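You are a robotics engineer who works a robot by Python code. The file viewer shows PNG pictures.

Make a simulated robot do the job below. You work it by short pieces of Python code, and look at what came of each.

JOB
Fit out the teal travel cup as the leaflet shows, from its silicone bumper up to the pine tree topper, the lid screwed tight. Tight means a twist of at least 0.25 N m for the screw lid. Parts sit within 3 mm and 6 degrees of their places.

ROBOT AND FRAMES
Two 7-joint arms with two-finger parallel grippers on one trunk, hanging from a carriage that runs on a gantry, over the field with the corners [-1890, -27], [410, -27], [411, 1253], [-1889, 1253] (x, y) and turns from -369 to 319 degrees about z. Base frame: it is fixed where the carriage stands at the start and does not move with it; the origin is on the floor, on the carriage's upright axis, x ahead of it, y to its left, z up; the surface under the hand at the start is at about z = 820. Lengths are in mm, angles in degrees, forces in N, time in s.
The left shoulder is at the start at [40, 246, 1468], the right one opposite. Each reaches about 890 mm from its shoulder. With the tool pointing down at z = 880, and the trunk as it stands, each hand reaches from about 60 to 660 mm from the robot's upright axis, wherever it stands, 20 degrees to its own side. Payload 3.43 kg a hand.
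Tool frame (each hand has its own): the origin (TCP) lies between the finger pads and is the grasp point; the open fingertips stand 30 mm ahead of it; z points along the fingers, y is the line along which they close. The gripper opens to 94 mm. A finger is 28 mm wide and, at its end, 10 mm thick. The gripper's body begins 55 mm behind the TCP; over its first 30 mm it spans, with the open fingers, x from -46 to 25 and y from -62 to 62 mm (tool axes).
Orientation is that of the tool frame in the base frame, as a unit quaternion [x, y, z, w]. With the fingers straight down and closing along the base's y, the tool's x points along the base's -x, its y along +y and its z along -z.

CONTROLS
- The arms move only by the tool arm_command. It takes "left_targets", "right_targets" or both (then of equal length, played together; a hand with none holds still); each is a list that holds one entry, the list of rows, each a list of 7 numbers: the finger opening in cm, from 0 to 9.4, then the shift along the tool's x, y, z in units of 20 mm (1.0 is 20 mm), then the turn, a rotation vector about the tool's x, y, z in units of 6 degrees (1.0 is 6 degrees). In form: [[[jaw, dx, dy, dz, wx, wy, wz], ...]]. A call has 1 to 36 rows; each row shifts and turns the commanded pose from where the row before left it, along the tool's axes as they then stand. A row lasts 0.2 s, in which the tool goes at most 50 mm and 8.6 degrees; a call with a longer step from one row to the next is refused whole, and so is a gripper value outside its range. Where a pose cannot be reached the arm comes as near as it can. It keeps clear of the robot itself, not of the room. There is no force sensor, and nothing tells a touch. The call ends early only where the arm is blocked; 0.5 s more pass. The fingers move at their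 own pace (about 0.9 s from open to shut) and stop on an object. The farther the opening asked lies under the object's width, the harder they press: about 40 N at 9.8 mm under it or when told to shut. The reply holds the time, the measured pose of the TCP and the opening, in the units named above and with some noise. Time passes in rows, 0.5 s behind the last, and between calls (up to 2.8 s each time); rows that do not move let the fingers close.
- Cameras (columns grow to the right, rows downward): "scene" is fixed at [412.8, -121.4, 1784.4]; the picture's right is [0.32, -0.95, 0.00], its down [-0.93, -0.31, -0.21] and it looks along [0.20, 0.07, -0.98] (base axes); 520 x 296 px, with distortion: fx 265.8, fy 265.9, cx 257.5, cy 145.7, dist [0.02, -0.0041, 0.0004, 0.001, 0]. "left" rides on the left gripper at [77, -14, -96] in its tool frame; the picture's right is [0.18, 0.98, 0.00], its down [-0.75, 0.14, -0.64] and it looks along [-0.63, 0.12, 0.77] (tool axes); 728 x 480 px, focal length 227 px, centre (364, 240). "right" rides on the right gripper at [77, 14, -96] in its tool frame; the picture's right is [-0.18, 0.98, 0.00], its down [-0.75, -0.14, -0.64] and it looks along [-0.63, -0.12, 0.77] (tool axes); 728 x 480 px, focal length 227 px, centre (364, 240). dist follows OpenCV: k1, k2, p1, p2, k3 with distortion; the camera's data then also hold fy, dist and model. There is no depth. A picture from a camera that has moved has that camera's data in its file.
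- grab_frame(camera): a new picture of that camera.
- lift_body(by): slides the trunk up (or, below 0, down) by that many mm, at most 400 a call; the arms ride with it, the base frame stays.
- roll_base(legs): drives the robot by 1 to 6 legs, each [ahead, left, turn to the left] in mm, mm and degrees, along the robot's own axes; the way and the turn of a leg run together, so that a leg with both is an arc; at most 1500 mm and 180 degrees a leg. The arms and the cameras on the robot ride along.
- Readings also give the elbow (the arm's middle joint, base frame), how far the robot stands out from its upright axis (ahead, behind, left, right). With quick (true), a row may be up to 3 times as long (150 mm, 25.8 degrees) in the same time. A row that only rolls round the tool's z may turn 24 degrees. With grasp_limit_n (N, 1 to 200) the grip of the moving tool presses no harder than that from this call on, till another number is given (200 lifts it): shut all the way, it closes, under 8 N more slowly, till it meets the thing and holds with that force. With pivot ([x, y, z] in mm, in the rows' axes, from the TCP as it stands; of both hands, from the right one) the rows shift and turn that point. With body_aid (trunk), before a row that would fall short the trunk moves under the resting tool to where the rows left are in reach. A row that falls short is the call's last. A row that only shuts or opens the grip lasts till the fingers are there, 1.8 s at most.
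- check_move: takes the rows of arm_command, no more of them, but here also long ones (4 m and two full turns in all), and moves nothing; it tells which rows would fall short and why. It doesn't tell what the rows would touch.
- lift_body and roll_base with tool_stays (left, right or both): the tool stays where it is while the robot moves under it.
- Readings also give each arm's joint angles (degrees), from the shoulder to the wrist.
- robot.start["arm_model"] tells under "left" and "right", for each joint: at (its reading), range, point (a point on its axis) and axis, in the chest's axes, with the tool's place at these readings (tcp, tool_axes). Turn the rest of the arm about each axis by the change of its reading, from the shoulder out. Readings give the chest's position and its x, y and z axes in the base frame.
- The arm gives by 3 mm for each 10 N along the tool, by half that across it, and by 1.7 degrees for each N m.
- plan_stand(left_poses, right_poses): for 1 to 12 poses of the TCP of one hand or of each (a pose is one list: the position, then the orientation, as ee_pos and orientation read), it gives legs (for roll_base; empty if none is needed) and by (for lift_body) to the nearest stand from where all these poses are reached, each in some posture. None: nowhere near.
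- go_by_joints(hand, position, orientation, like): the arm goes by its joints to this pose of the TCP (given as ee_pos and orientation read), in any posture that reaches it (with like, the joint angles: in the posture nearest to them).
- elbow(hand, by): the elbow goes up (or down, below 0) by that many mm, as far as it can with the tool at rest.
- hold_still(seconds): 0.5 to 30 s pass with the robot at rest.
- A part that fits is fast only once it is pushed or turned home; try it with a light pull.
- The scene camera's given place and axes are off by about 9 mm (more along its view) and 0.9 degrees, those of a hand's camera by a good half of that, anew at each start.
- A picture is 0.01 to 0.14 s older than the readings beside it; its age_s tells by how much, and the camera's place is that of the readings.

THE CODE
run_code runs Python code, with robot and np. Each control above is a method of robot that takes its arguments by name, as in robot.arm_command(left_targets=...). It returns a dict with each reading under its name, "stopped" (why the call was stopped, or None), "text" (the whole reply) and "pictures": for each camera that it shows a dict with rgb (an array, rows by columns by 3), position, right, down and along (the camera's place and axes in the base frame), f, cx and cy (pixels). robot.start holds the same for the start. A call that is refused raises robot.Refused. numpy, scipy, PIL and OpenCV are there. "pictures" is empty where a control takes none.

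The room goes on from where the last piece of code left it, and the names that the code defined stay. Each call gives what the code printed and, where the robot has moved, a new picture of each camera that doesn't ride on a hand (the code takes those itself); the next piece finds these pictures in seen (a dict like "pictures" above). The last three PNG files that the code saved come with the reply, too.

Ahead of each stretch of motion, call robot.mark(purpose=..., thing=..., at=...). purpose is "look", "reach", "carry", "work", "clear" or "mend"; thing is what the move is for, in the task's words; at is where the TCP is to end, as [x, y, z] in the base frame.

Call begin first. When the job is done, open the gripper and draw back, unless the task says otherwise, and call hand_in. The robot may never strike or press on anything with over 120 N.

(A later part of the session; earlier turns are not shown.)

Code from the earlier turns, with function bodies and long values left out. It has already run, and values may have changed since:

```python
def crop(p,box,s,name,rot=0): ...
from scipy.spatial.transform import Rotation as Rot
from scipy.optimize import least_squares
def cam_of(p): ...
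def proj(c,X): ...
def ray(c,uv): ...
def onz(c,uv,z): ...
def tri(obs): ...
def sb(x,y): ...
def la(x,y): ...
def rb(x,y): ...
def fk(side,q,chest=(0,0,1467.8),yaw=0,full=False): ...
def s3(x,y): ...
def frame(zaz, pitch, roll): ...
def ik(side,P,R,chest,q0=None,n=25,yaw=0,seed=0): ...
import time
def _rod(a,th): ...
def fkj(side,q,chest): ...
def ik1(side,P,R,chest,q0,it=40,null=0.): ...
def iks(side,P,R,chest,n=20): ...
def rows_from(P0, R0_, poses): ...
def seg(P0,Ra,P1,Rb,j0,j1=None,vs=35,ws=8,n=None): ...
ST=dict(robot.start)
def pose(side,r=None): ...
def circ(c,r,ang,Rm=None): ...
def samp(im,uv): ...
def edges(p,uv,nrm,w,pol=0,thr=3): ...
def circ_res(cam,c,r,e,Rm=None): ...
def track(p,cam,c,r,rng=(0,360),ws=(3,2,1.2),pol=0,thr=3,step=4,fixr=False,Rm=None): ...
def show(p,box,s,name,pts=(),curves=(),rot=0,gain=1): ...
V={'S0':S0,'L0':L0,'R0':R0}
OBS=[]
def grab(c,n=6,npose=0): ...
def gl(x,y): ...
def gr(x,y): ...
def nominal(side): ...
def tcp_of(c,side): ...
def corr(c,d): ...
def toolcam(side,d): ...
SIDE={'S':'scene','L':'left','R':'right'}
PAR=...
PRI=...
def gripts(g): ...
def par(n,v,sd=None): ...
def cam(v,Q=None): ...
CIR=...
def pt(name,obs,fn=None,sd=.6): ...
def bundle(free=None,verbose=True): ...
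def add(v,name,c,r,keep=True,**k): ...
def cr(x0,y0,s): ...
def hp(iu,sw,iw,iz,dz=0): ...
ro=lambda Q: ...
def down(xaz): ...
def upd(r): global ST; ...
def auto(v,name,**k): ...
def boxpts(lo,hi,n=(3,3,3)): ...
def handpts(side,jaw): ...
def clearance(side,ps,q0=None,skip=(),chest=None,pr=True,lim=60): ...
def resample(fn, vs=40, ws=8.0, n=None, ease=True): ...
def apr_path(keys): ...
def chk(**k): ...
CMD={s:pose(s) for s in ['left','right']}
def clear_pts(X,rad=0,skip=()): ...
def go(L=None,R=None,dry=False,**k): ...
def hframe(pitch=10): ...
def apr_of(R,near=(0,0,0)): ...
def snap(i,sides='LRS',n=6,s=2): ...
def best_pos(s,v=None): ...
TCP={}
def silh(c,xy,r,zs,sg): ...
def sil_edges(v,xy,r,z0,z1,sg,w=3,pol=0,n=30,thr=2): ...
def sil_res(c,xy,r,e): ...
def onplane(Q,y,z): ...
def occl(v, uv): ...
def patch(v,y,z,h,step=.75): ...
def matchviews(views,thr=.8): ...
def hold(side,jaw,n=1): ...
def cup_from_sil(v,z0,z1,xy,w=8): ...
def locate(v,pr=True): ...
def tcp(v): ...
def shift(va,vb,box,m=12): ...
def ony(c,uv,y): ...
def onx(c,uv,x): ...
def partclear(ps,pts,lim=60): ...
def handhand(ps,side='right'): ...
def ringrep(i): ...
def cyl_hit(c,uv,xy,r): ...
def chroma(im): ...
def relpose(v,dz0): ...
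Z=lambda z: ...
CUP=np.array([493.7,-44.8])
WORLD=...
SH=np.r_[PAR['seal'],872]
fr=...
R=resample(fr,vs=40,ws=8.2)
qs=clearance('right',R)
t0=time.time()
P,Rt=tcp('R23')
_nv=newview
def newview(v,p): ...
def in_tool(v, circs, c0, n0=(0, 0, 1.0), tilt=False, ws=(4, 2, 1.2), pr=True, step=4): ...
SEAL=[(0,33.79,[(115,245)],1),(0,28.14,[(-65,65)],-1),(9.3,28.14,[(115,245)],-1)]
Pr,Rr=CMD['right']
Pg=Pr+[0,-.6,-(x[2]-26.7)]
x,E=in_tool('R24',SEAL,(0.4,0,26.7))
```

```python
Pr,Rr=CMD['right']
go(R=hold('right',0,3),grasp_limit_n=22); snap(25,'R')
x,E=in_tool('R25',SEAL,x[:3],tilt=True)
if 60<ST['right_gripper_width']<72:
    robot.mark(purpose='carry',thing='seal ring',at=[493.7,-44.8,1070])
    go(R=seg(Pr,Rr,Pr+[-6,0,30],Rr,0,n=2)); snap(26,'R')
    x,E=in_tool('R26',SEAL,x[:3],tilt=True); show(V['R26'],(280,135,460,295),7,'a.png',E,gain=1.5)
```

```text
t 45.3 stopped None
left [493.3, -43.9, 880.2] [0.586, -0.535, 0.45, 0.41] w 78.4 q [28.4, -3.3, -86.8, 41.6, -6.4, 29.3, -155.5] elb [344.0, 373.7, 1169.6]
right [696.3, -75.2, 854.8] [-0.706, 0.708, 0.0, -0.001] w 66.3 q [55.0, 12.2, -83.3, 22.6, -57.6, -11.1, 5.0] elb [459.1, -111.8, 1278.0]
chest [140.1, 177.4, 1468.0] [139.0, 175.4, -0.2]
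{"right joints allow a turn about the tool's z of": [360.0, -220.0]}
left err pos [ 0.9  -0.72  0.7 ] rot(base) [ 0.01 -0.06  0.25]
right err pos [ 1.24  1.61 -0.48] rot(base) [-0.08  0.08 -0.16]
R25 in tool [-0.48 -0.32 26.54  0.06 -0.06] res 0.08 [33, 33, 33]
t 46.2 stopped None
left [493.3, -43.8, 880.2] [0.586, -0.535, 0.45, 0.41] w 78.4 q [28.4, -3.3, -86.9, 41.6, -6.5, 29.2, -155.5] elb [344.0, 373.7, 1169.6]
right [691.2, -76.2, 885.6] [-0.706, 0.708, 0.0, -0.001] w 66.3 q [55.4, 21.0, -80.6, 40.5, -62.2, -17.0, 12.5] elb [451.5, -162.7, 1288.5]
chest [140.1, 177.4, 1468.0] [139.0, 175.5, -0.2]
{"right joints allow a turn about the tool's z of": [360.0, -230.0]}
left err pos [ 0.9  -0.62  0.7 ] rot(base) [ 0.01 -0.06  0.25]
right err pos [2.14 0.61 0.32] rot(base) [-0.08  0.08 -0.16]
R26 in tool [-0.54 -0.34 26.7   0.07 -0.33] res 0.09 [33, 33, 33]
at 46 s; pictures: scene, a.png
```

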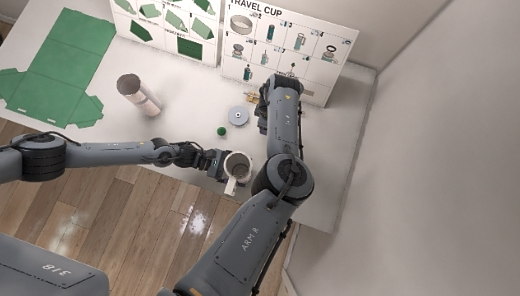

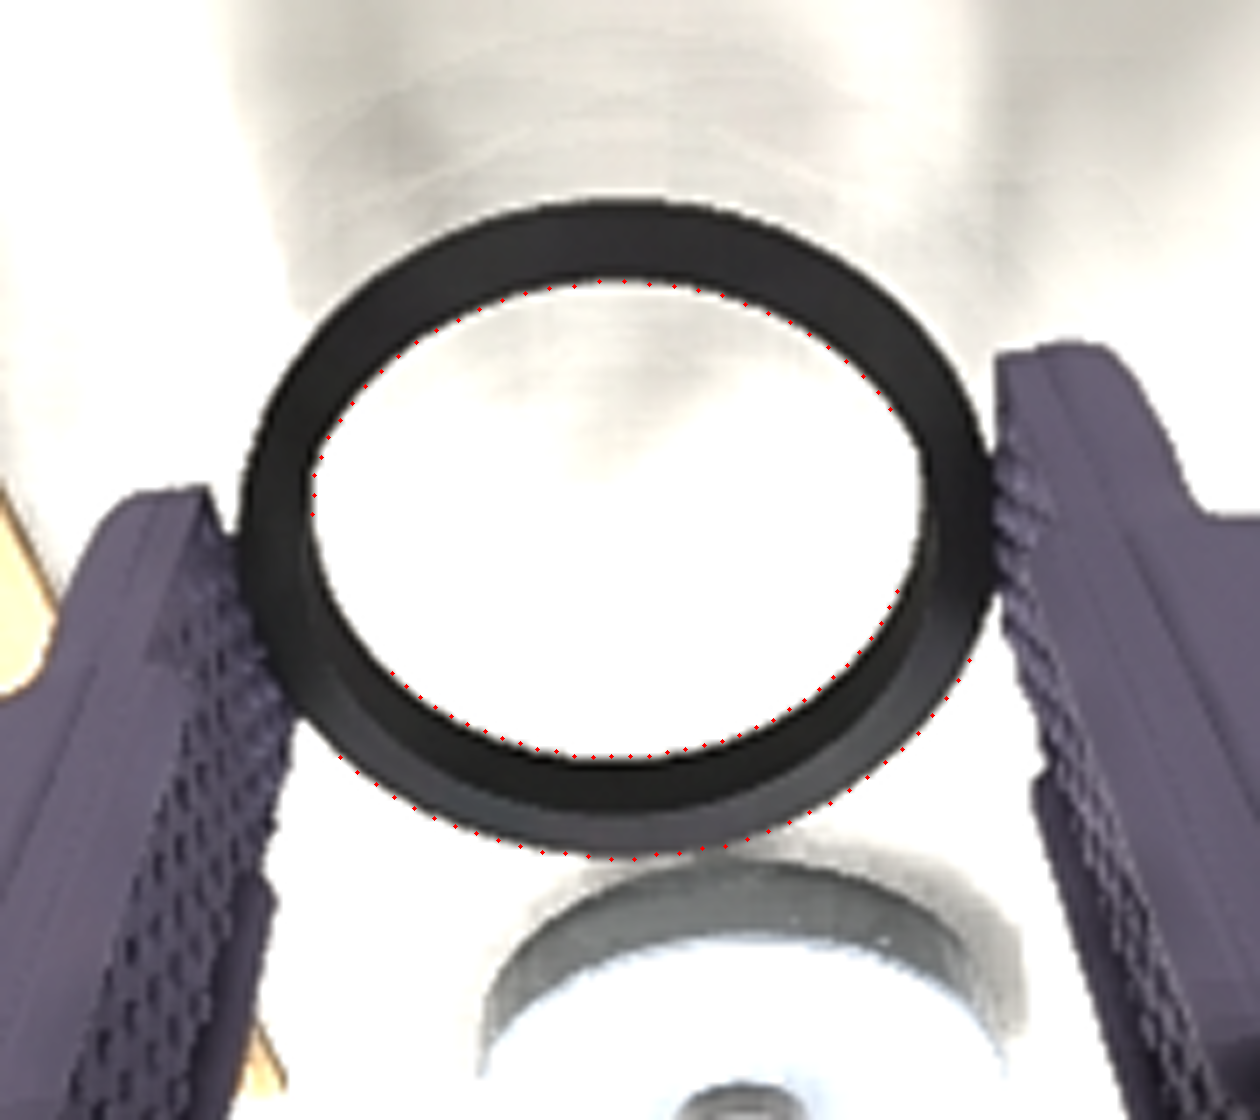

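```python
SEALT=x[:3].copy(); Pr,Rr=CMD['right']; H=np.r_[CUP,1070]
fr=apr_path([(0,*Pr,90,90,-180,0),(.35,660,-70,1000,90,90,-180,0),(.62,600,-60,1072,90,90,-180,0),(.85,530,-50,1082,90,90,-180,0),(1,*H,90,90,-180,0)])
R=resample(fr,vs=36); print(len(R)); qs=clearance('right',[(p,r,66) for p,r,j in R]); partclear(R,np.vstack([circ(SEALT,34,range(0,360,20)),circ(SEALT+[0,0,9.3],31,range(0,360,20))]))
print(np.round(qs[-1][0]),qs[-1][2])
robot.mark(purpose='carry',thing='seal ring',at=H.tolist())
if go(R=R): snap(27,'RS')
x,E=in_tool('R27',SEAL[:2],SEALT,tilt=True); show(V['R27'],(280,115,460,305),7,'a.png',E,gain=1.8)
```

```text
11
right hand-neck 12@10; hand-cup 21@10; hand-stub 21@10; hand-bar 36@10; hand-rest 40@0; hand-rest2 47@0; hand-table 53@0
part neck 6.0@10; cup 15.0@10; stub 16.1@10; bar 42.5@10; rest 45.1@0; table 46.6@0; lid 49.9@0; rest2 56.4@0
[  81.   49. -106.  122.  -73.  -17.   71.] [ 419.62 -305.99 1422.05]
t 49.3 stopped None
left [493.2, -43.9, 880.2] [0.585, -0.535, 0.45, 0.411] w 78.4 q [29.2, -3.4, -90.0, 41.4, -3.3, 29.7, -152.2] elb [346.4, 373.7, 1176.1]
right [495.0, -45.8, 1070.9] [-0.706, 0.708, 0.0, -0.001] w 66.3 q [81.9, 49.1, -106.9, 121.6, -72.8, -16.3, 70.7] elb [419.0, -307.8, 1429.0]
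chest [140.2, 178.2, 1468.6] [139.0, 175.4, -0.2]
{"right joints allow a turn about the tool's z of": [100.0, -250.0]}
left err pos [ 0.8  -0.72  0.7 ] rot(base) [-0.1  -0.05  0.14]
right err pos [ 1.3 -1.   0.9] rot(base) [-0.08  0.08 -0.16]
R27 in tool [-0.72 -0.32 26.85 -0.24 -0.46] res 0.09 [24, 33]
at 49 s; pictures: scene, b.png, a.png
```

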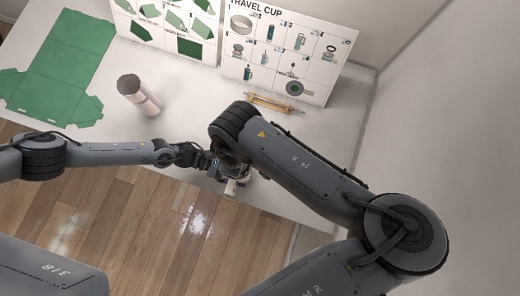

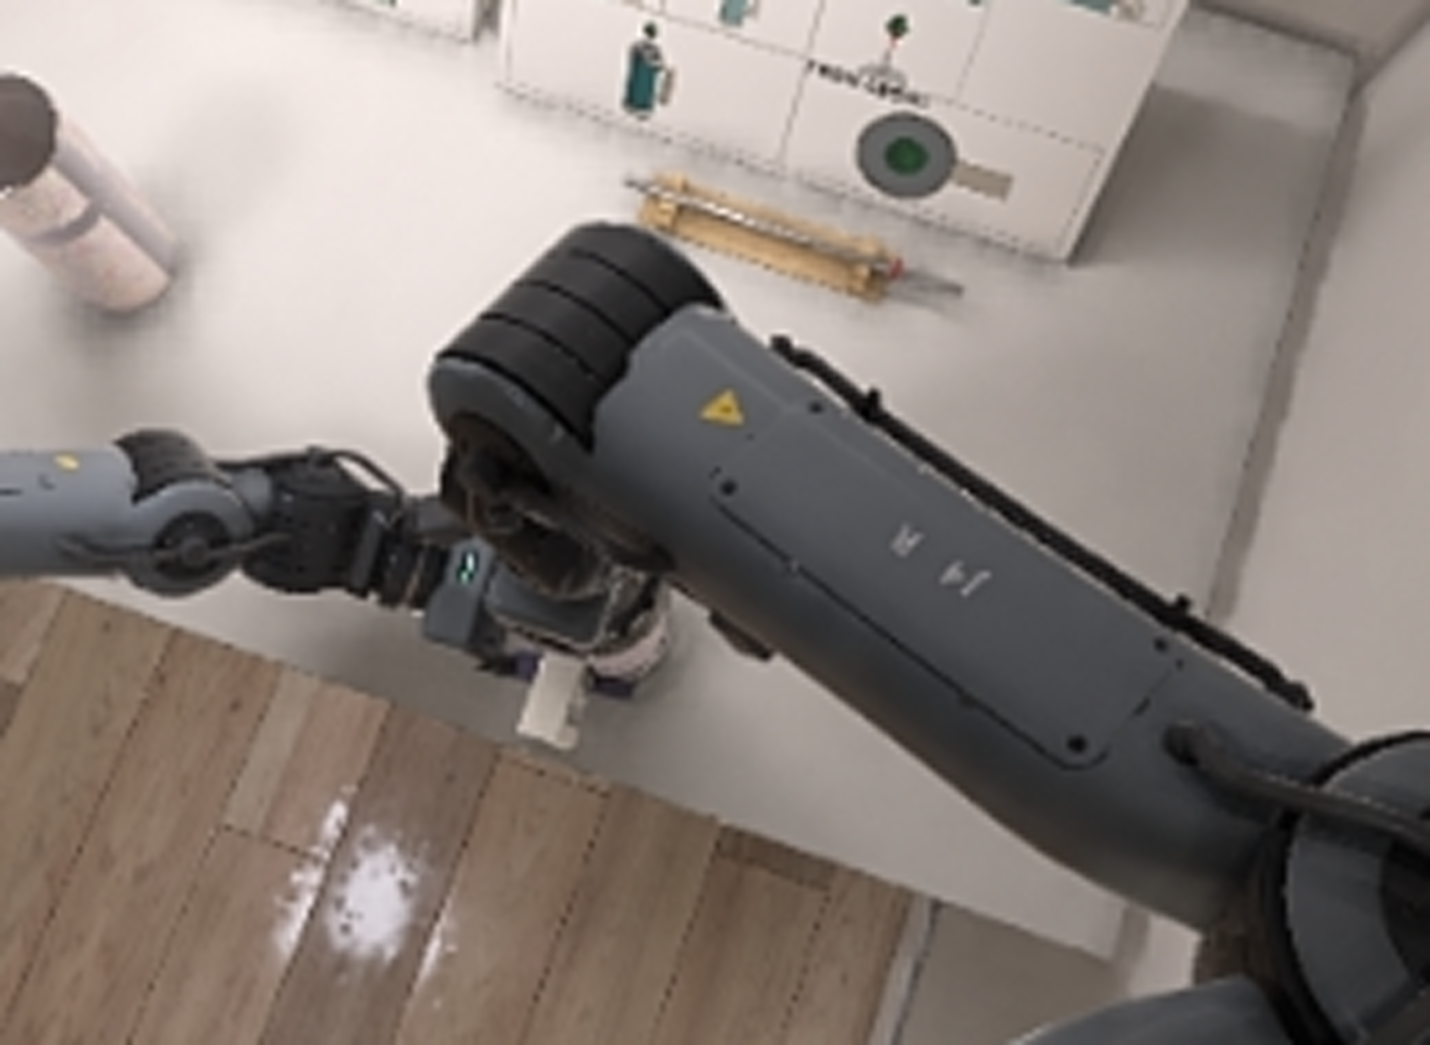

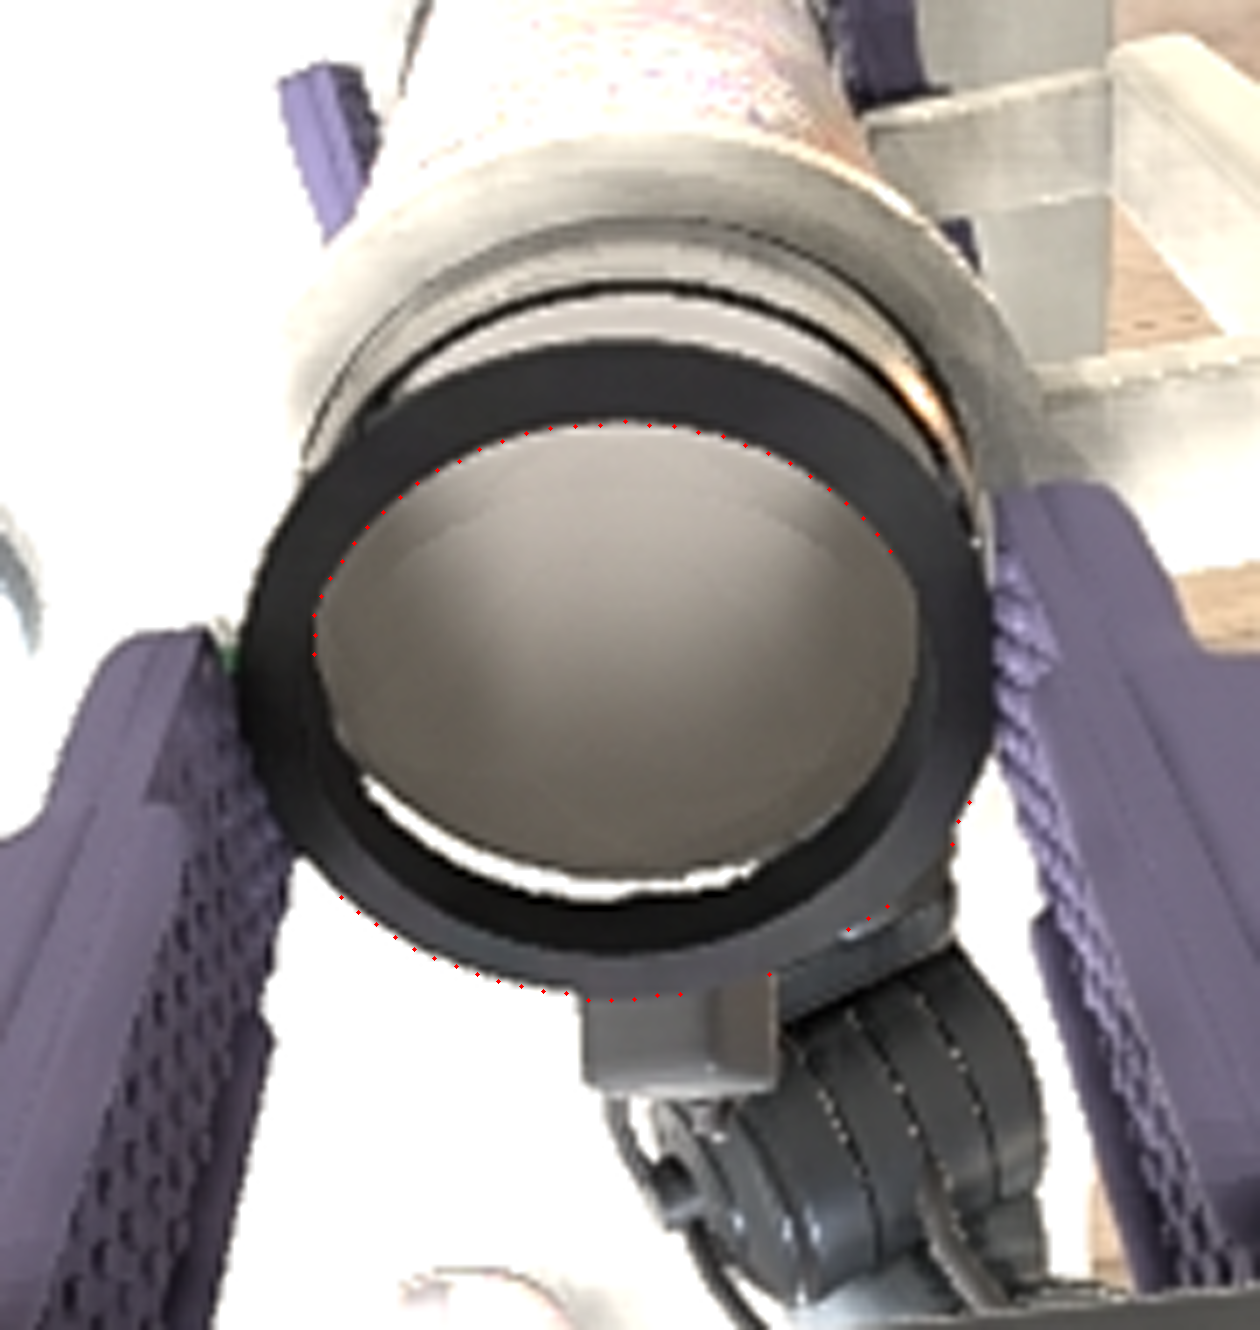

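```python
SEALT=x[:3].copy(); P,Rt=tcp('R27'); ct=Rt.T@(np.r_[CUP,1028.1]-P); print('pred rim in tool',ct,P)
tc=toolcam('right',PAR['right'])
RIM=[(0,31.4,[(-50,35)],-1),(0.3,33.4,[(-50,25)],1),(0.3,33.2,[(160,200)],1)]
xr,E=in_tool('R27',RIM,ct,ws=(2.5,1.5,1),step=3)
xh,E2=in_tool('R27',[(0,34.6,[(-60,40)],1)],ct+[0,0,9],ws=(2.5,1.5,1),step=3)
show(V['R27'],(310,125,440,265),10,'a.png',E+E2,[proj(tc,circ(xr[:3]+[0,0,dz],r,range(0,361,4))) for dz,r in [(9,41.6),(14.6,41.6)]],gain=1.5)
```

```text
pred rim in tool [-0.36  0.79 42.49] [ 494.55  -45.17 1070.59]
R27 in tool [-1.16  1.45 44.6   0.   -0.  ] res 0.29 [26, 25, 12]
R27 in tool [ 1.57  2.36 48.76 -0.    0.  ] res 0.17 [34]
at 49 s; pictures: a.png
```

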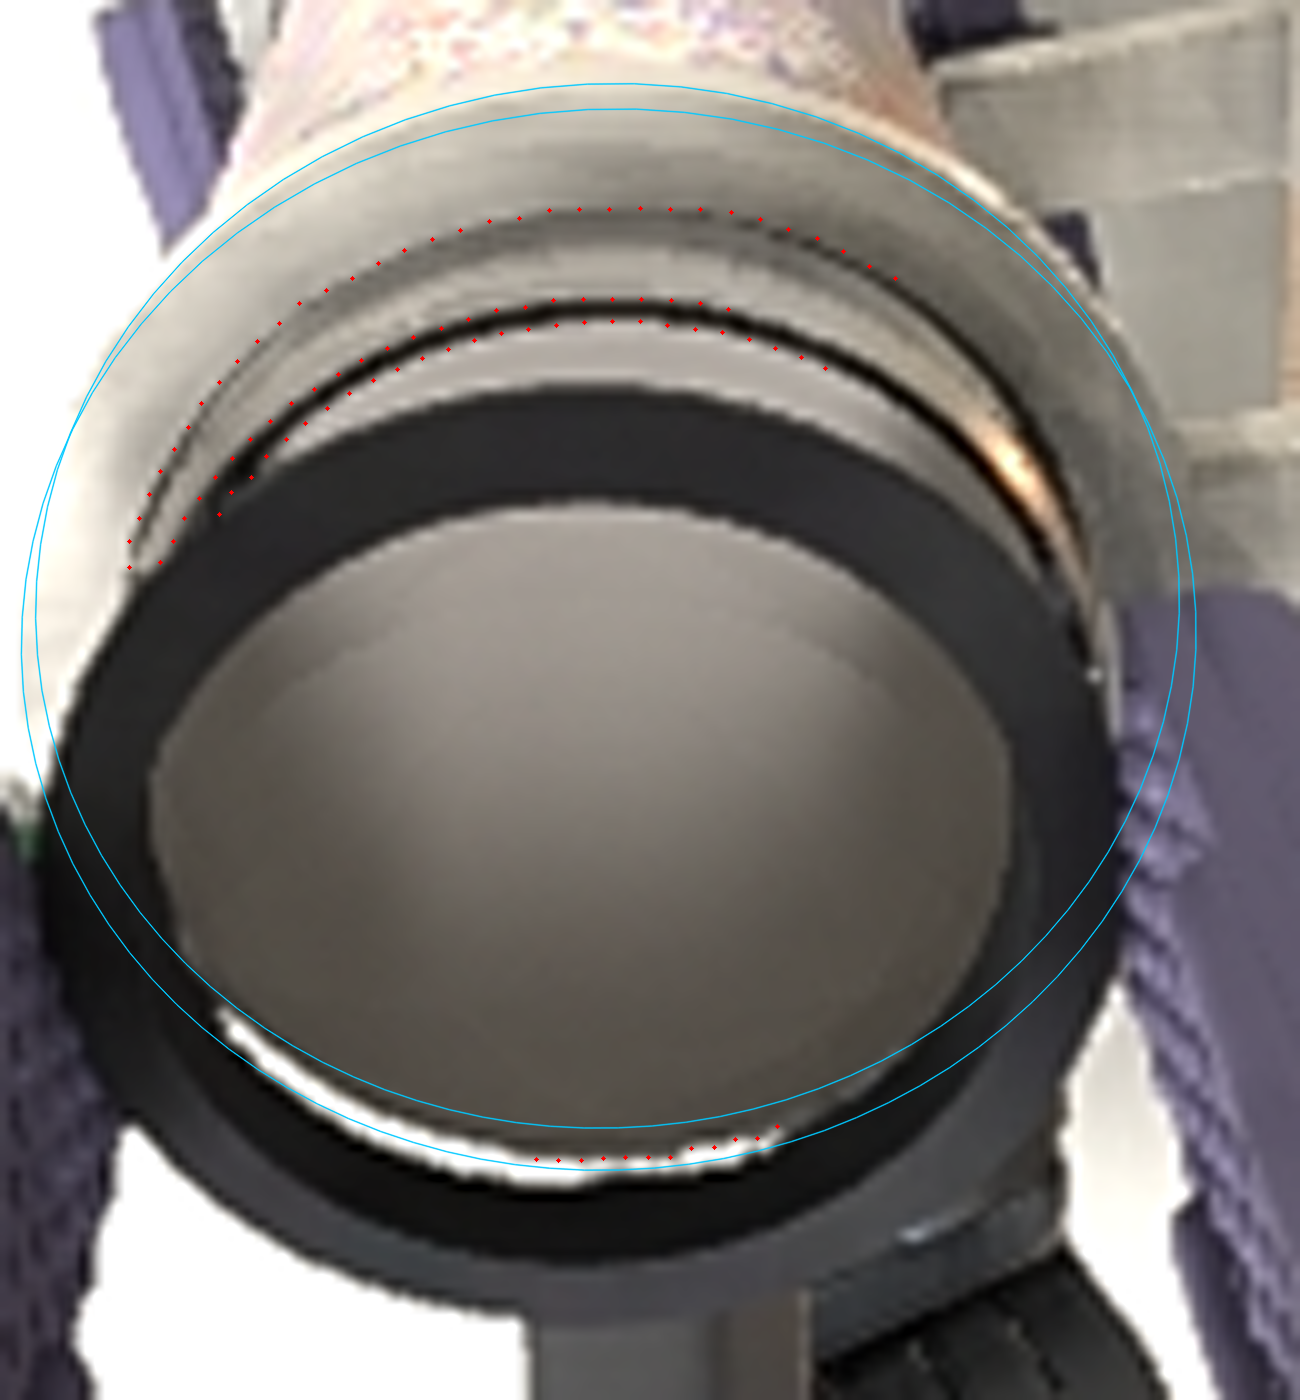

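```python
for z in (41.8,42.5,43.2):
    s=least_squares(lambda x:np.concatenate([circ_res(tc,[x[0],x[1],z],x[2],E[0]),circ_res(tc,[x[0],x[1],z],x[3],E[1]),circ_res(tc,[x[0],x[1],z],x[3]+.3,E[2]),circ_res(tc,[x[0],x[1],z+8.8],x[4],E2[0])]),[0,1,31,33,34.6],loss='cauchy',f_scale=.3)
    print(z,s.x,np.median(np.abs(s.fun)))
c=cam('R27'); xy,es,f=cup_from_sil('R27',900,985,CUP,w=3); print('sil',xy,np.median(np.abs(f)),Rt.T@(np.r_[xy,1028.1]-P))
print('seal',SEALT)
```

```text
41.8 [ 0.85  1.74 30.97 32.38 34.69] 0.1468920474617511
42.5 [ 0.45  1.68 31.13 32.55 34.88] 0.14808812976989594
43.2 [ 0.04  1.63 31.3  32.72 35.08] 0.1484952311755472
sil [492.94 -45.94] 0.411053211231593 [ 0.78  1.55 42.49]
seal [-0.72 -0.32 26.85]
at 49 s; pictures: none, as the robot has not moved
```

```python
Pr,Rr=CMD['right']; P1=Pr+[-1.7,-.8,-3]
R=[(P1,Rr,0)]+seg(P1,Rr,P1-[0,0,6.5],Rr,0,n=3)
robot.mark(purpose='carry',thing='seal ring',at=R[-1][0].tolist())
if go(R=R): snap(28,'R')
x,E=in_tool('R28',SEAL[:2],SEALT,tilt=True)
P,Rt=tcp('R28'); ct=Rt.T@(np.r_[CUP,1028.1]-P); print('pred rim in tool',ct,P)
def ringfit(v,z,rng=(-50,35)):
    xh,E2=in_tool(v,[(0,34.8,[rng],1)],np.r_[0,0,z],ws=(2.5,1.5,1),step=3,pr=False)
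    s=least_squares(lambda x:circ_res(tc,[x[0],x[1],z],34.88,E2[0]),[0,0.],loss='cauchy',f_scale=.3); print('handle ring centre in tool',s.x,'at z',round(z,1),np.median(np.abs(s.fun))); return E2
E2=ringfit('R28',ct[2]+8.8)
show(V['R28'],(290,125,450,285),8,'a.png',E+E2,gain=1.6)
```

```text
t 50.5 stopped None
left [493.2, -43.9, 880.2] [0.585, -0.536, 0.45, 0.411] w 78.4 q [29.2, -3.4, -90.0, 41.3, -3.3, 29.7, -152.2] elb [346.4, 373.7, 1176.1]
right [492.2, -46.1, 1060.6] [-0.707, 0.707, 0.0, -0.001] w 66.3 q [80.6, 49.0, -107.4, 120.8, -71.7, -17.6, 69.9] elb [418.5, -307.6, 1418.7]
chest [140.2, 178.2, 1468.6] [139.0, 175.4, -0.2]
{"right joints allow a turn about the tool's z of": [100.0, -250.0]}
left err pos [ 0.8  -0.72  0.7 ] rot(base) [-0.05 -0.09  0.07]
right err pos [ 0.2 -0.5  0.1] rot(base) [-0.08  0.08  0.  ]
R28 in tool [-0.74 -0.33 26.88 -0.18 -0.37] res 0.09 [26, 33]
pred rim in tool [-0.74 -1.08 32.13] [ 492.64  -45.55 1060.23]
handle ring centre in tool [ 0.12 -0.  ] at z 40.9 0.15482334858706462
at 51 s; pictures: scene, a.png
```

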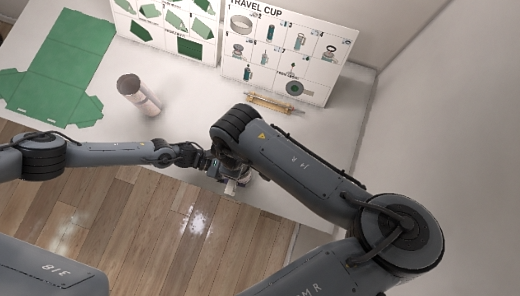

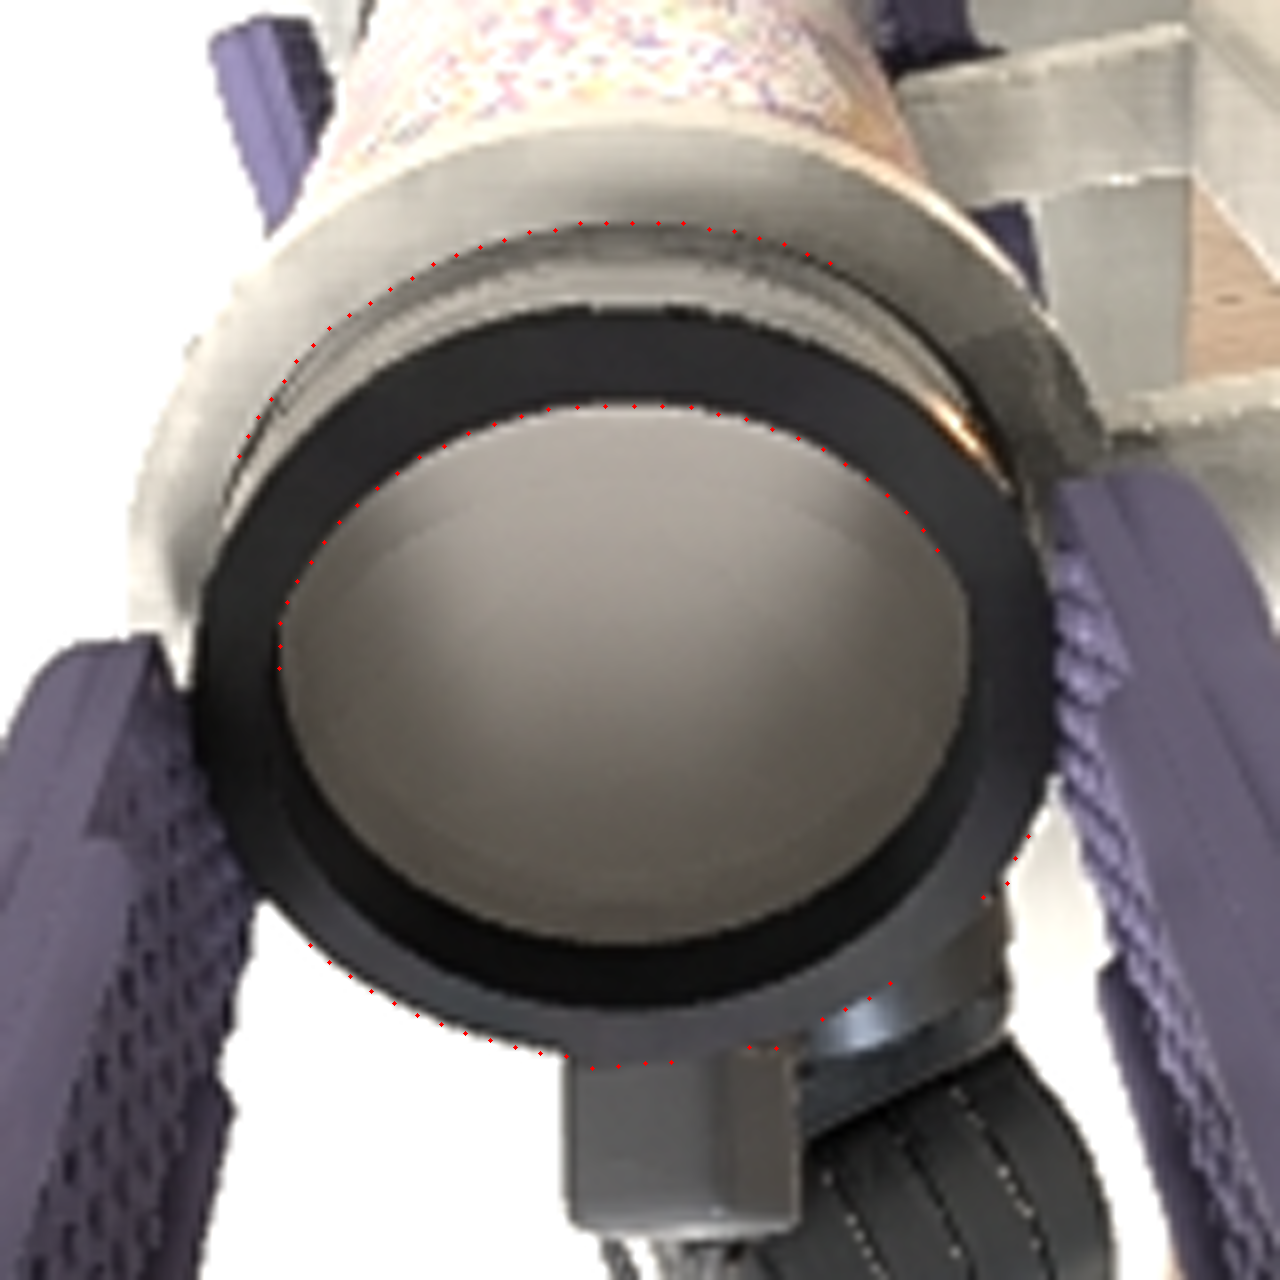

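```python
Pr,Rr=CMD['right']; P1=Pr+[-.2,-.4,-9.2]
robot.mark(purpose='work',thing='seal ring into the cup mouth',at=P1.tolist())
go(R=seg(Pr,Rr,P1,Rr,0,n=4),grasp_limit_n=35); snap(29,'R')
def sealrep(v):
    x,E=in_tool(v,SEAL[:2],SEALT,tilt=True); P,Rt=tcp(v); ct=Rt.T@(np.r_[CUP,1028.1]-P); print('TCP',P,'cmd',CMD['right'][0],'rim z in tool',ct[2],'seal top z',(P+Rt@x[:3])[2])
    E2=ringfit(v,ct[2]+8.8); show(V[v],(290,125,450,285),8,'a.png',E+E2,gain=1.6); return x
sealrep('R29')
```

```text
t 51.7 stopped None
left [493.5, -43.9, 880.1] [0.585, -0.535, 0.449, 0.412] w 78.4 q [29.2, -3.4, -90.0, 41.2, -3.4, 29.8, -152.1] elb [346.4, 373.7, 1176.1]
right [493.1, -46.0, 1059.7] [-0.707, 0.707, 0.0, -0.001] w 66.2 q [80.2, 48.7, -107.3, 120.4, -71.6, -17.7, 69.6] elb [420.9, -304.1, 1418.5]
chest [140.4, 177.9, 1468.8] [139.0, 175.4, -0.2]
{"right joints allow a turn about the tool's z of": [100.0, -250.0]}
left err pos [ 1.1  -0.72  0.6 ] rot(base) [-0.11  0.08  0.04]
right err pos [1.3 0.  8.4] rot(base) [-0.08  0.08  0.  ]
R29 in tool [-0.74 -0.35 26.94 -0.02 -0.22] res 0.07 [24, 33]
TCP [ 493.58  -45.19 1058.8 ] cmd [ 491.8  -46.  1051.3] rim z in tool 30.6973399170799 seal top z 1031.860445506681
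handle ring centre in tool [-0.01  0.16] at z 39.5 0.12273106135984263
at 52 s; pictures: scene, a.png
```

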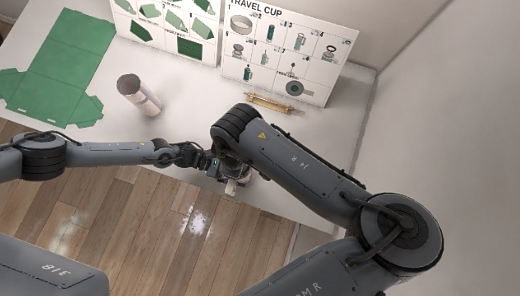

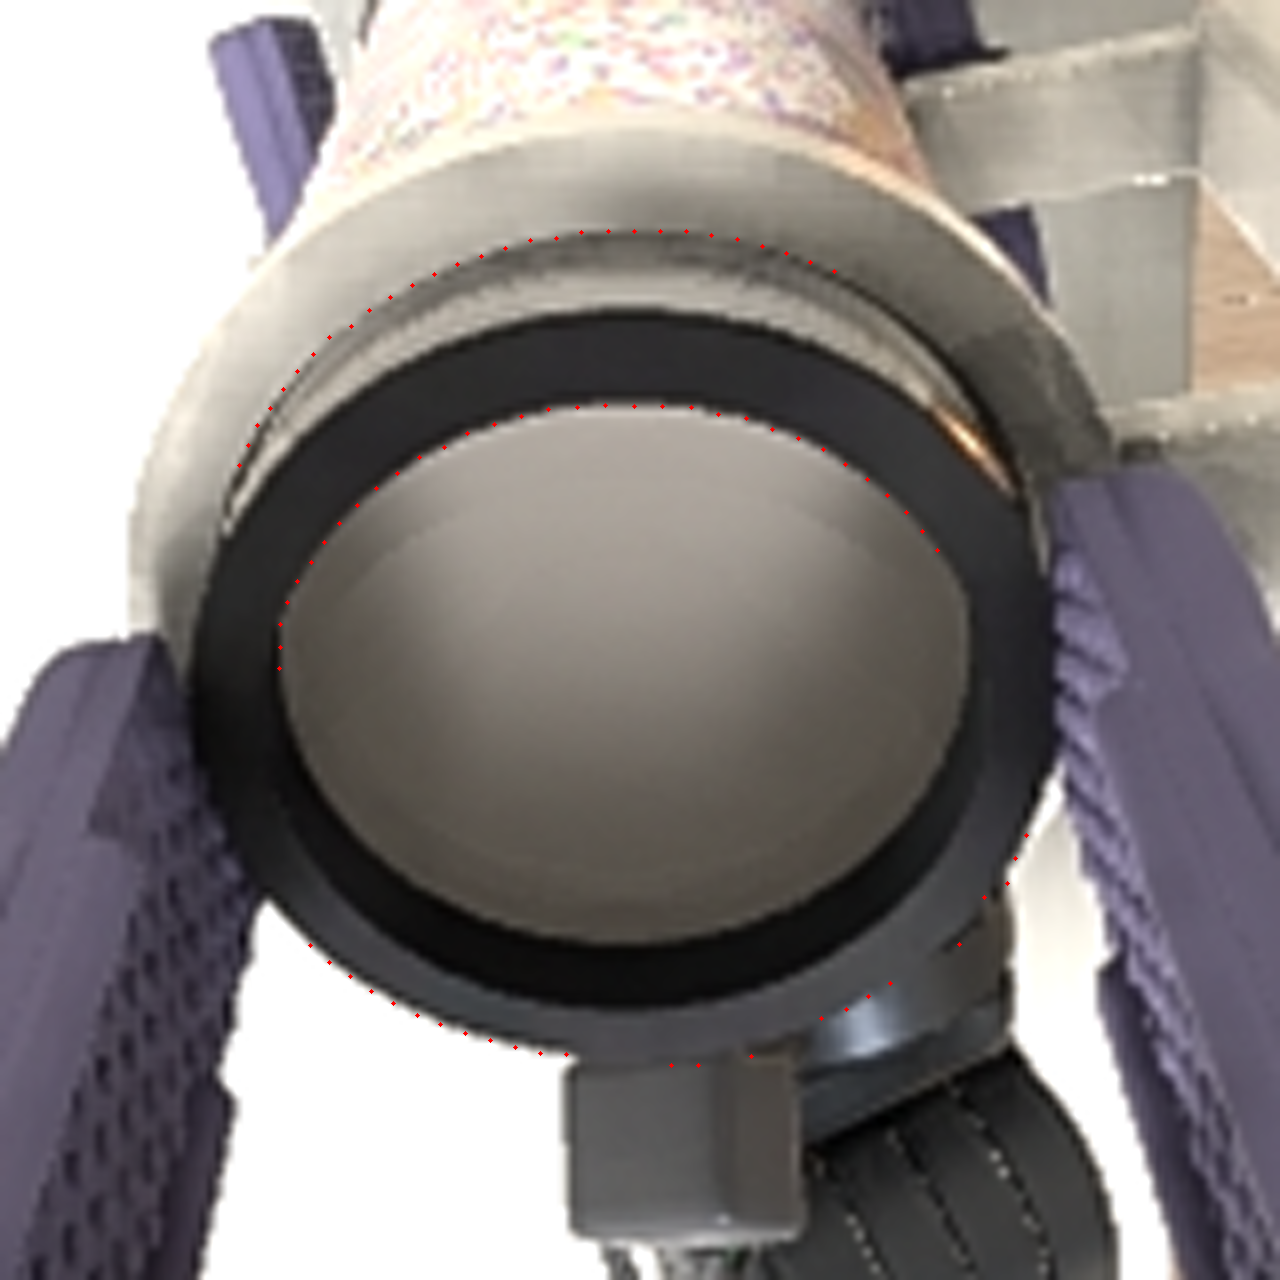

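```python
Pr,Rr=CMD['right']; Z=lambda z:np.r_[Pr[:2]+[.6,.3],z]
robot.mark(purpose='work',thing='seal ring: press home with the fingertips',at=Z(1066).tolist())
go(R=[(Z(1059),Rr,0),(Z(1059),Rr,75),(Z(1059),Rr,75),(Z(1059),Rr,75),(Z(1066.5),Rr,75)]); snap(30,'R')
P,Rt=tcp('R30'); SEAL2=[(0,28.14,[(-65,65)],-1),(0,33.79,[(125,175)],1),(2.1,33.79,[(-40,35)],1)]
x,E=in_tool('R30',SEAL2,Rt.T@(np.r_[CUP,1031.5]-P),tilt=True); print('TCP',P,'seal top',P+Rt@x[:3])
E2=ringfit('R30',P[2]-1028.1+8.8); show(V['R30'],(290,125,450,285),8,'a.png',E+E2,gain=1.6)
```

```text
t 53.6 stopped None
left [493.3, -43.9, 880.2] [0.585, -0.536, 0.449, 0.411] w 78.4 q [29.3, -3.0, -89.9, 42.2, -3.4, 29.2, -152.2] elb [344.1, 375.1, 1175.9]
right [493.6, -44.4, 1067.7] [-0.707, 0.707, -0.001, -0.001] w 75.3 q [82.7, 48.8, -108.3, 121.7, -71.9, -16.5, 70.9] elb [422.2, -303.1, 1427.2]
chest [141.0, 177.1, 1466.7] [139.0, 175.4, -0.2]
{"right joints allow a turn about the tool's z of": [100.0, -250.0]}
left err pos [ 0.9  -0.72  0.7 ] rot(base) [ 0.01 -0.03  0.03]
right err pos [1.2 1.3 1.2] rot(base) [-0.16  0.    0.  ]
R30 in tool [-0.62 -0.29 36.81  0.93 -0.62] res 0.12 [33, 9, 19]
TCP [ 493.77  -45.52 1067.18] seal top [ 494.03  -44.93 1030.37]
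handle ring centre in tool [0.14 0.59] at z 47.9 0.2151227777853681
at 54 s; pictures: scene, a.png
```

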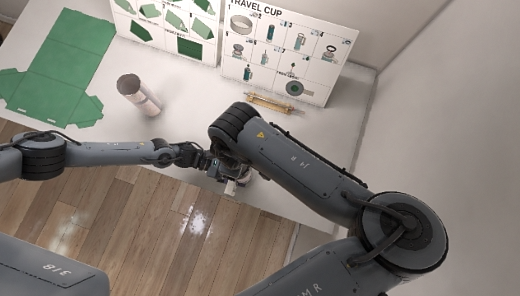

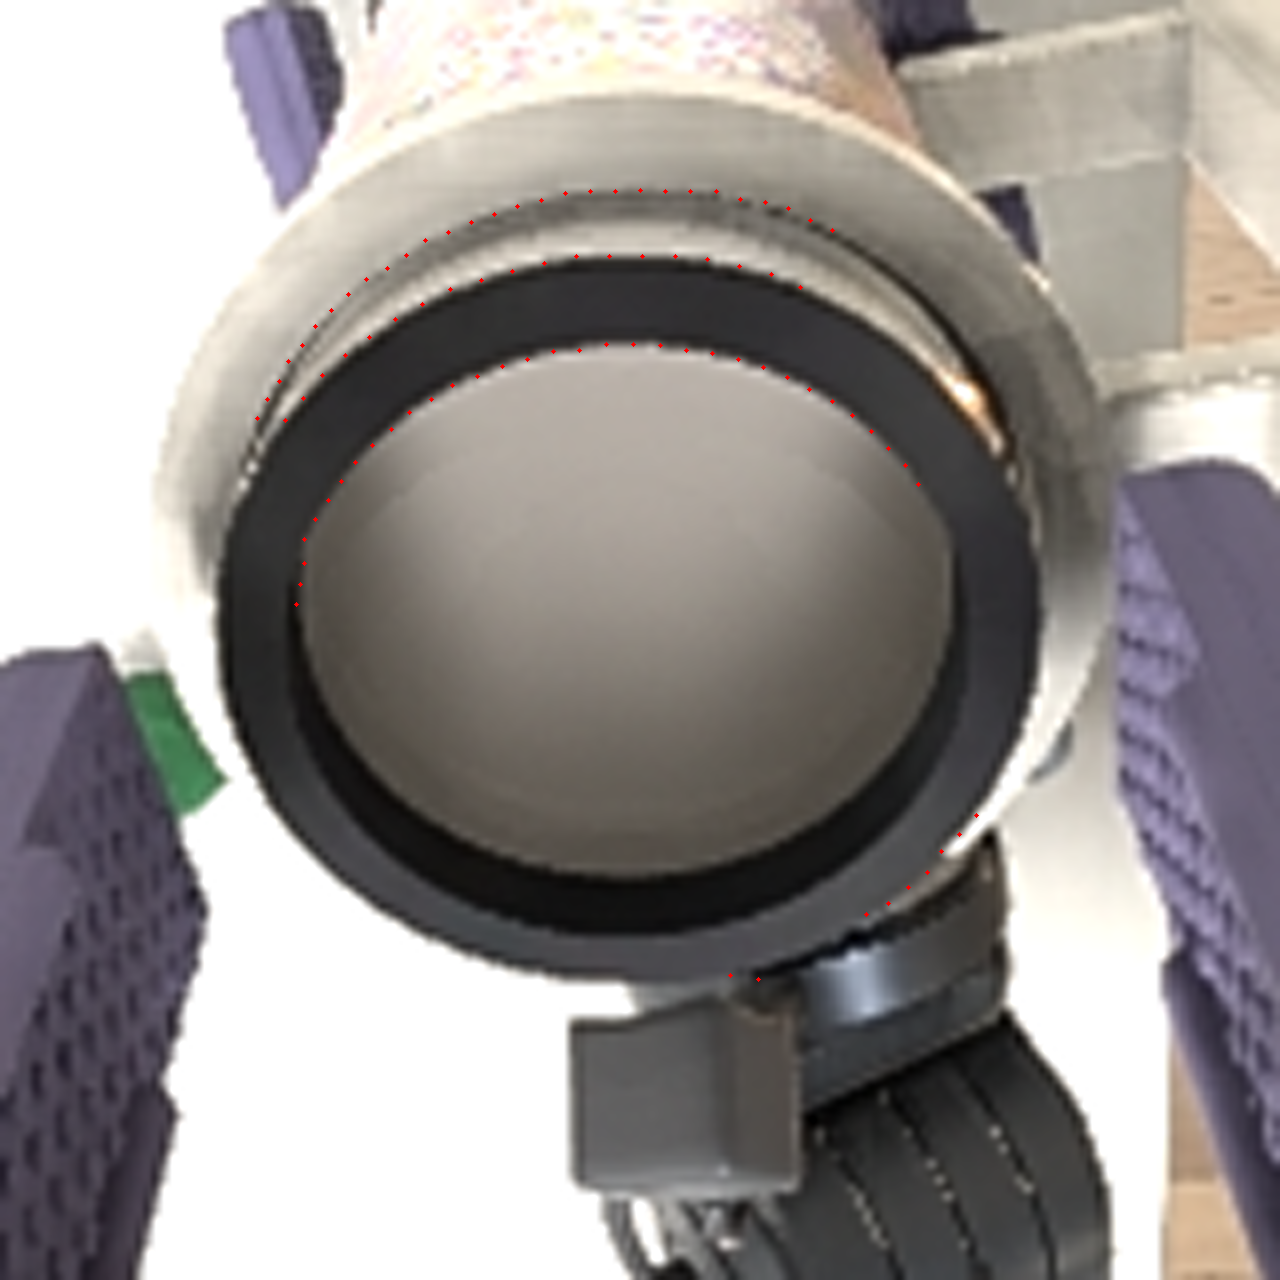

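```python
SEAL3=[(0,28.14,[(-65,65)],-1),(0,33.79,[(170,230)],1),(2.1,33.79,[(-40,35)],1)]
x30,E=in_tool('R30',SEAL3,x[:3],tilt=False)
def gap(v,c0):
    x,E=in_tool(v,SEAL3[::2]+[(0,33.79,[(185,215)],1)],c0,tilt=False,pr=False); P,Rt=tcp(v)
    xh,E2=in_tool(v,[(0,34.8,[(-50,35)],1)],x[:3]+[0,0,11],ws=(2.5,1.5,1),step=3,pr=False)
    s=least_squares(lambda q:circ_res(tc,[x[0],q[0],q[1]],34.88,E2[0]),[0,x[2]+11],loss='cauchy',f_scale=.3)
    print(v,'seal',x[:3],'top z',round((P+Rt@x[:3])[2],2),'above handle ring',round(s.x[1]-x[2],2)); return E+E2
gap('R29',SEALT); gap('R30',x30[:3])
R=[(Z(1066.5),Rr,53),(Z(1065),Rr,53),(Z(1061),Rr,53),(Z(1056),Rr,53),(Z(1051),Rr,53)]
robot.mark(purpose='work',thing='seal ring: press home with the fingertips',at=Z(1051).tolist())
go(R=R); snap(31,'R'); print(TCP['R31'][0])
E=gap('R31',np.r_[x30[:2],30]); show(V['R31'],(290,125,450,285),8,'a.png',E,gain=1.6)
```

```text
R30 in tool [-0.47 -0.14 36.61 -0.   -0.  ] res 0.11 [33, 14, 19]
R29 seal [-0.47 -0.3  26.52] top z 1032.28 above handle ring 14.43
R30 seal [-0.47 -0.14 36.6 ] top z 1030.57 above handle ring 13.2
t 56.0 stopped None
left [493.6, -43.9, 880.0] [0.586, -0.535, 0.448, 0.412] w 78.4 q [29.2, -3.0, -89.9, 42.0, -3.5, 29.3, -152.0] elb [344.1, 375.1, 1175.9]
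right [496.1, -44.2, 1061.5] [-0.707, 0.707, 0.001, -0.002] w 53.1 q [81.7, 48.5, -108.3, 120.6, -71.3, -16.9, 70.1] elb [422.2, -300.1, 1423.8]
chest [141.9, 177.8, 1467.9] [138.9, 175.4, -0.2]
{"right joints allow a turn about the tool's z of": [100.0, -250.0]}
left err pos [ 1.2  -0.72  0.5 ] rot(base) [0.   0.2  0.06]
right err pos [ 3.7  1.5 10.5] rot(base) [-0.08  0.24  0.  ]
[ 495.65  -44.33 1061.43]
R31 seal [-0.41  0.49 31.02] top z 1030.41 above handle ring 13.14
at 56 s; pictures: scene, a.png
```

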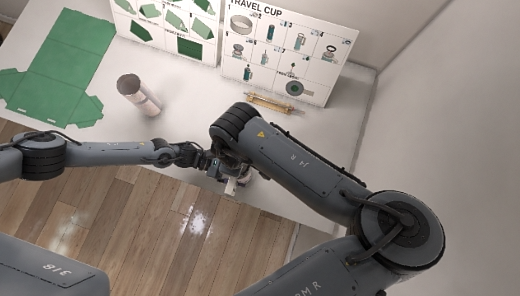

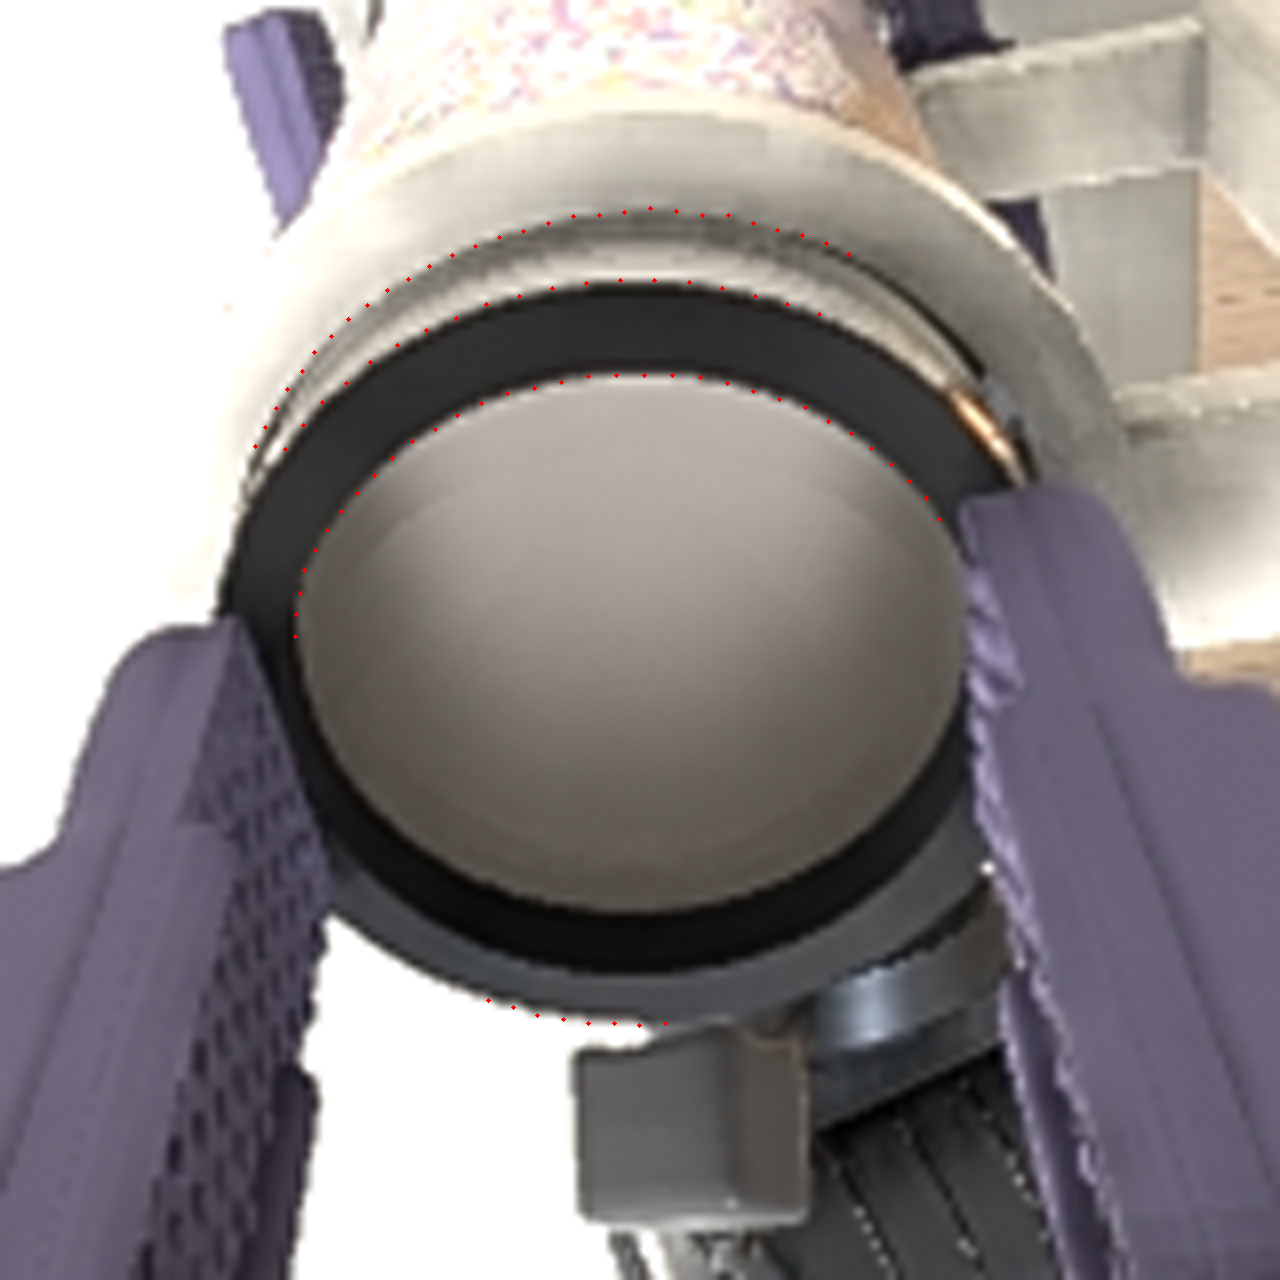

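```python
WORLD['neck']=(*CUP,34,1030.5)
Pr,Rr=CMD['right']; LH=np.r_[PAR['lid'],872]
fr=apr_path([(0,*Pr,90,90,-180,53),(.1,497,-43,1074,90,90,-184,58),(.4,580,-8,1076,90,90,-213,80),(.7,665,25,985,90,90,-250,92),(1,*LH,90,90,-280,92)])
R=resample(fr,vs=38,ws=8.3); print(len(R)); qs=clearance('right',R); print(np.round(qs[-1][0]),qs[-1][2])
# the whole lid job, checked only
Rl_=R[-1][1]; chkp=R+[(LH-[0,0,19],Rl_,92),(np.r_[680,30,950],frame(90,90,-310),0),(np.r_[600,0,1075],frame(90,90,-360),0),(np.r_[CUP,1070],frame(90,90,-412),0),(np.r_[CUP,1053],frame(90,90,-412),0)]+[(np.r_[CUP,1052],frame(90,90,-412+k*82),0) for k in (1,2,3,4)]
go(R=chkp,dry=True)
```

```text
14
right hand-neck 8@0; hand-lid 9@13; hand-cup 20@0; hand-stub 20@0; hand-table 23@13; hand-tree 39@13; hand-bar 39@0
[  63.    4. -114.   34.  -54.    4.  -63.] [ 479.94  -62.44 1303.95]
CHECK: every row is in reach
at 56 s; pictures: scene
```

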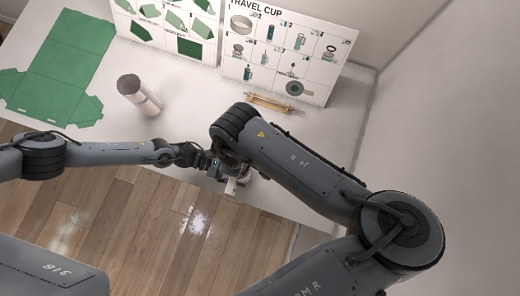

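```python
robot.mark(purpose='reach',thing='screw lid',at=LH.tolist())
if go(R=R): snap(32,'RS')
P,Rt=tcp('R32'); c0=Rt.T@(CIR['lid_o'](PAR)[0]-P); print('pred',c0)
LID=[(0,38.55,[(0,360)],0),(-5.9,4.37,[(0,360)],1),(-5.9,9.14,[(0,360)],-1)]
x,E=in_tool('R32',LID,c0,step=8); show(V['R32'],(280,115,460,295),7,'c.png',E,gain=1.1)
```

```text
t 59.3 stopped None
left [493.3, -43.9, 880.2] [0.585, -0.536, 0.45, 0.411] w 78.4 q [29.1, -3.5, -89.6, 41.1, -3.7, 29.7, -152.7] elb [343.5, 374.2, 1175.7]
right [692.6, 36.4, 869.7] [0.996, 0.088, -0.001, -0.001] w 91.2 q [66.5, 1.4, -128.3, 35.5, -47.3, 13.9, -52.3] elb [483.1, -54.4, 1318.1]
chest [141.1, 175.8, 1468.2] [139.0, 175.4, -0.2]
{"right joints allow a turn about the tool's z of": [360.0, -130.0]}
left err pos [ 0.9  -0.72  0.7 ] rot(base) [-0.05 -0.09  0.07]
right err pos [ 0.89 -0.54 -2.3 ] rot(base) [0.1  0.12 0.1 ]
pred [-1.94 -1.25 36.18]
R32 in tool [-1.1  -0.38 36.13 -0.    0.  ] res 0.26 [45, 45, 45]
at 59 s; pictures: scene, a.png, b.png, c.png
```

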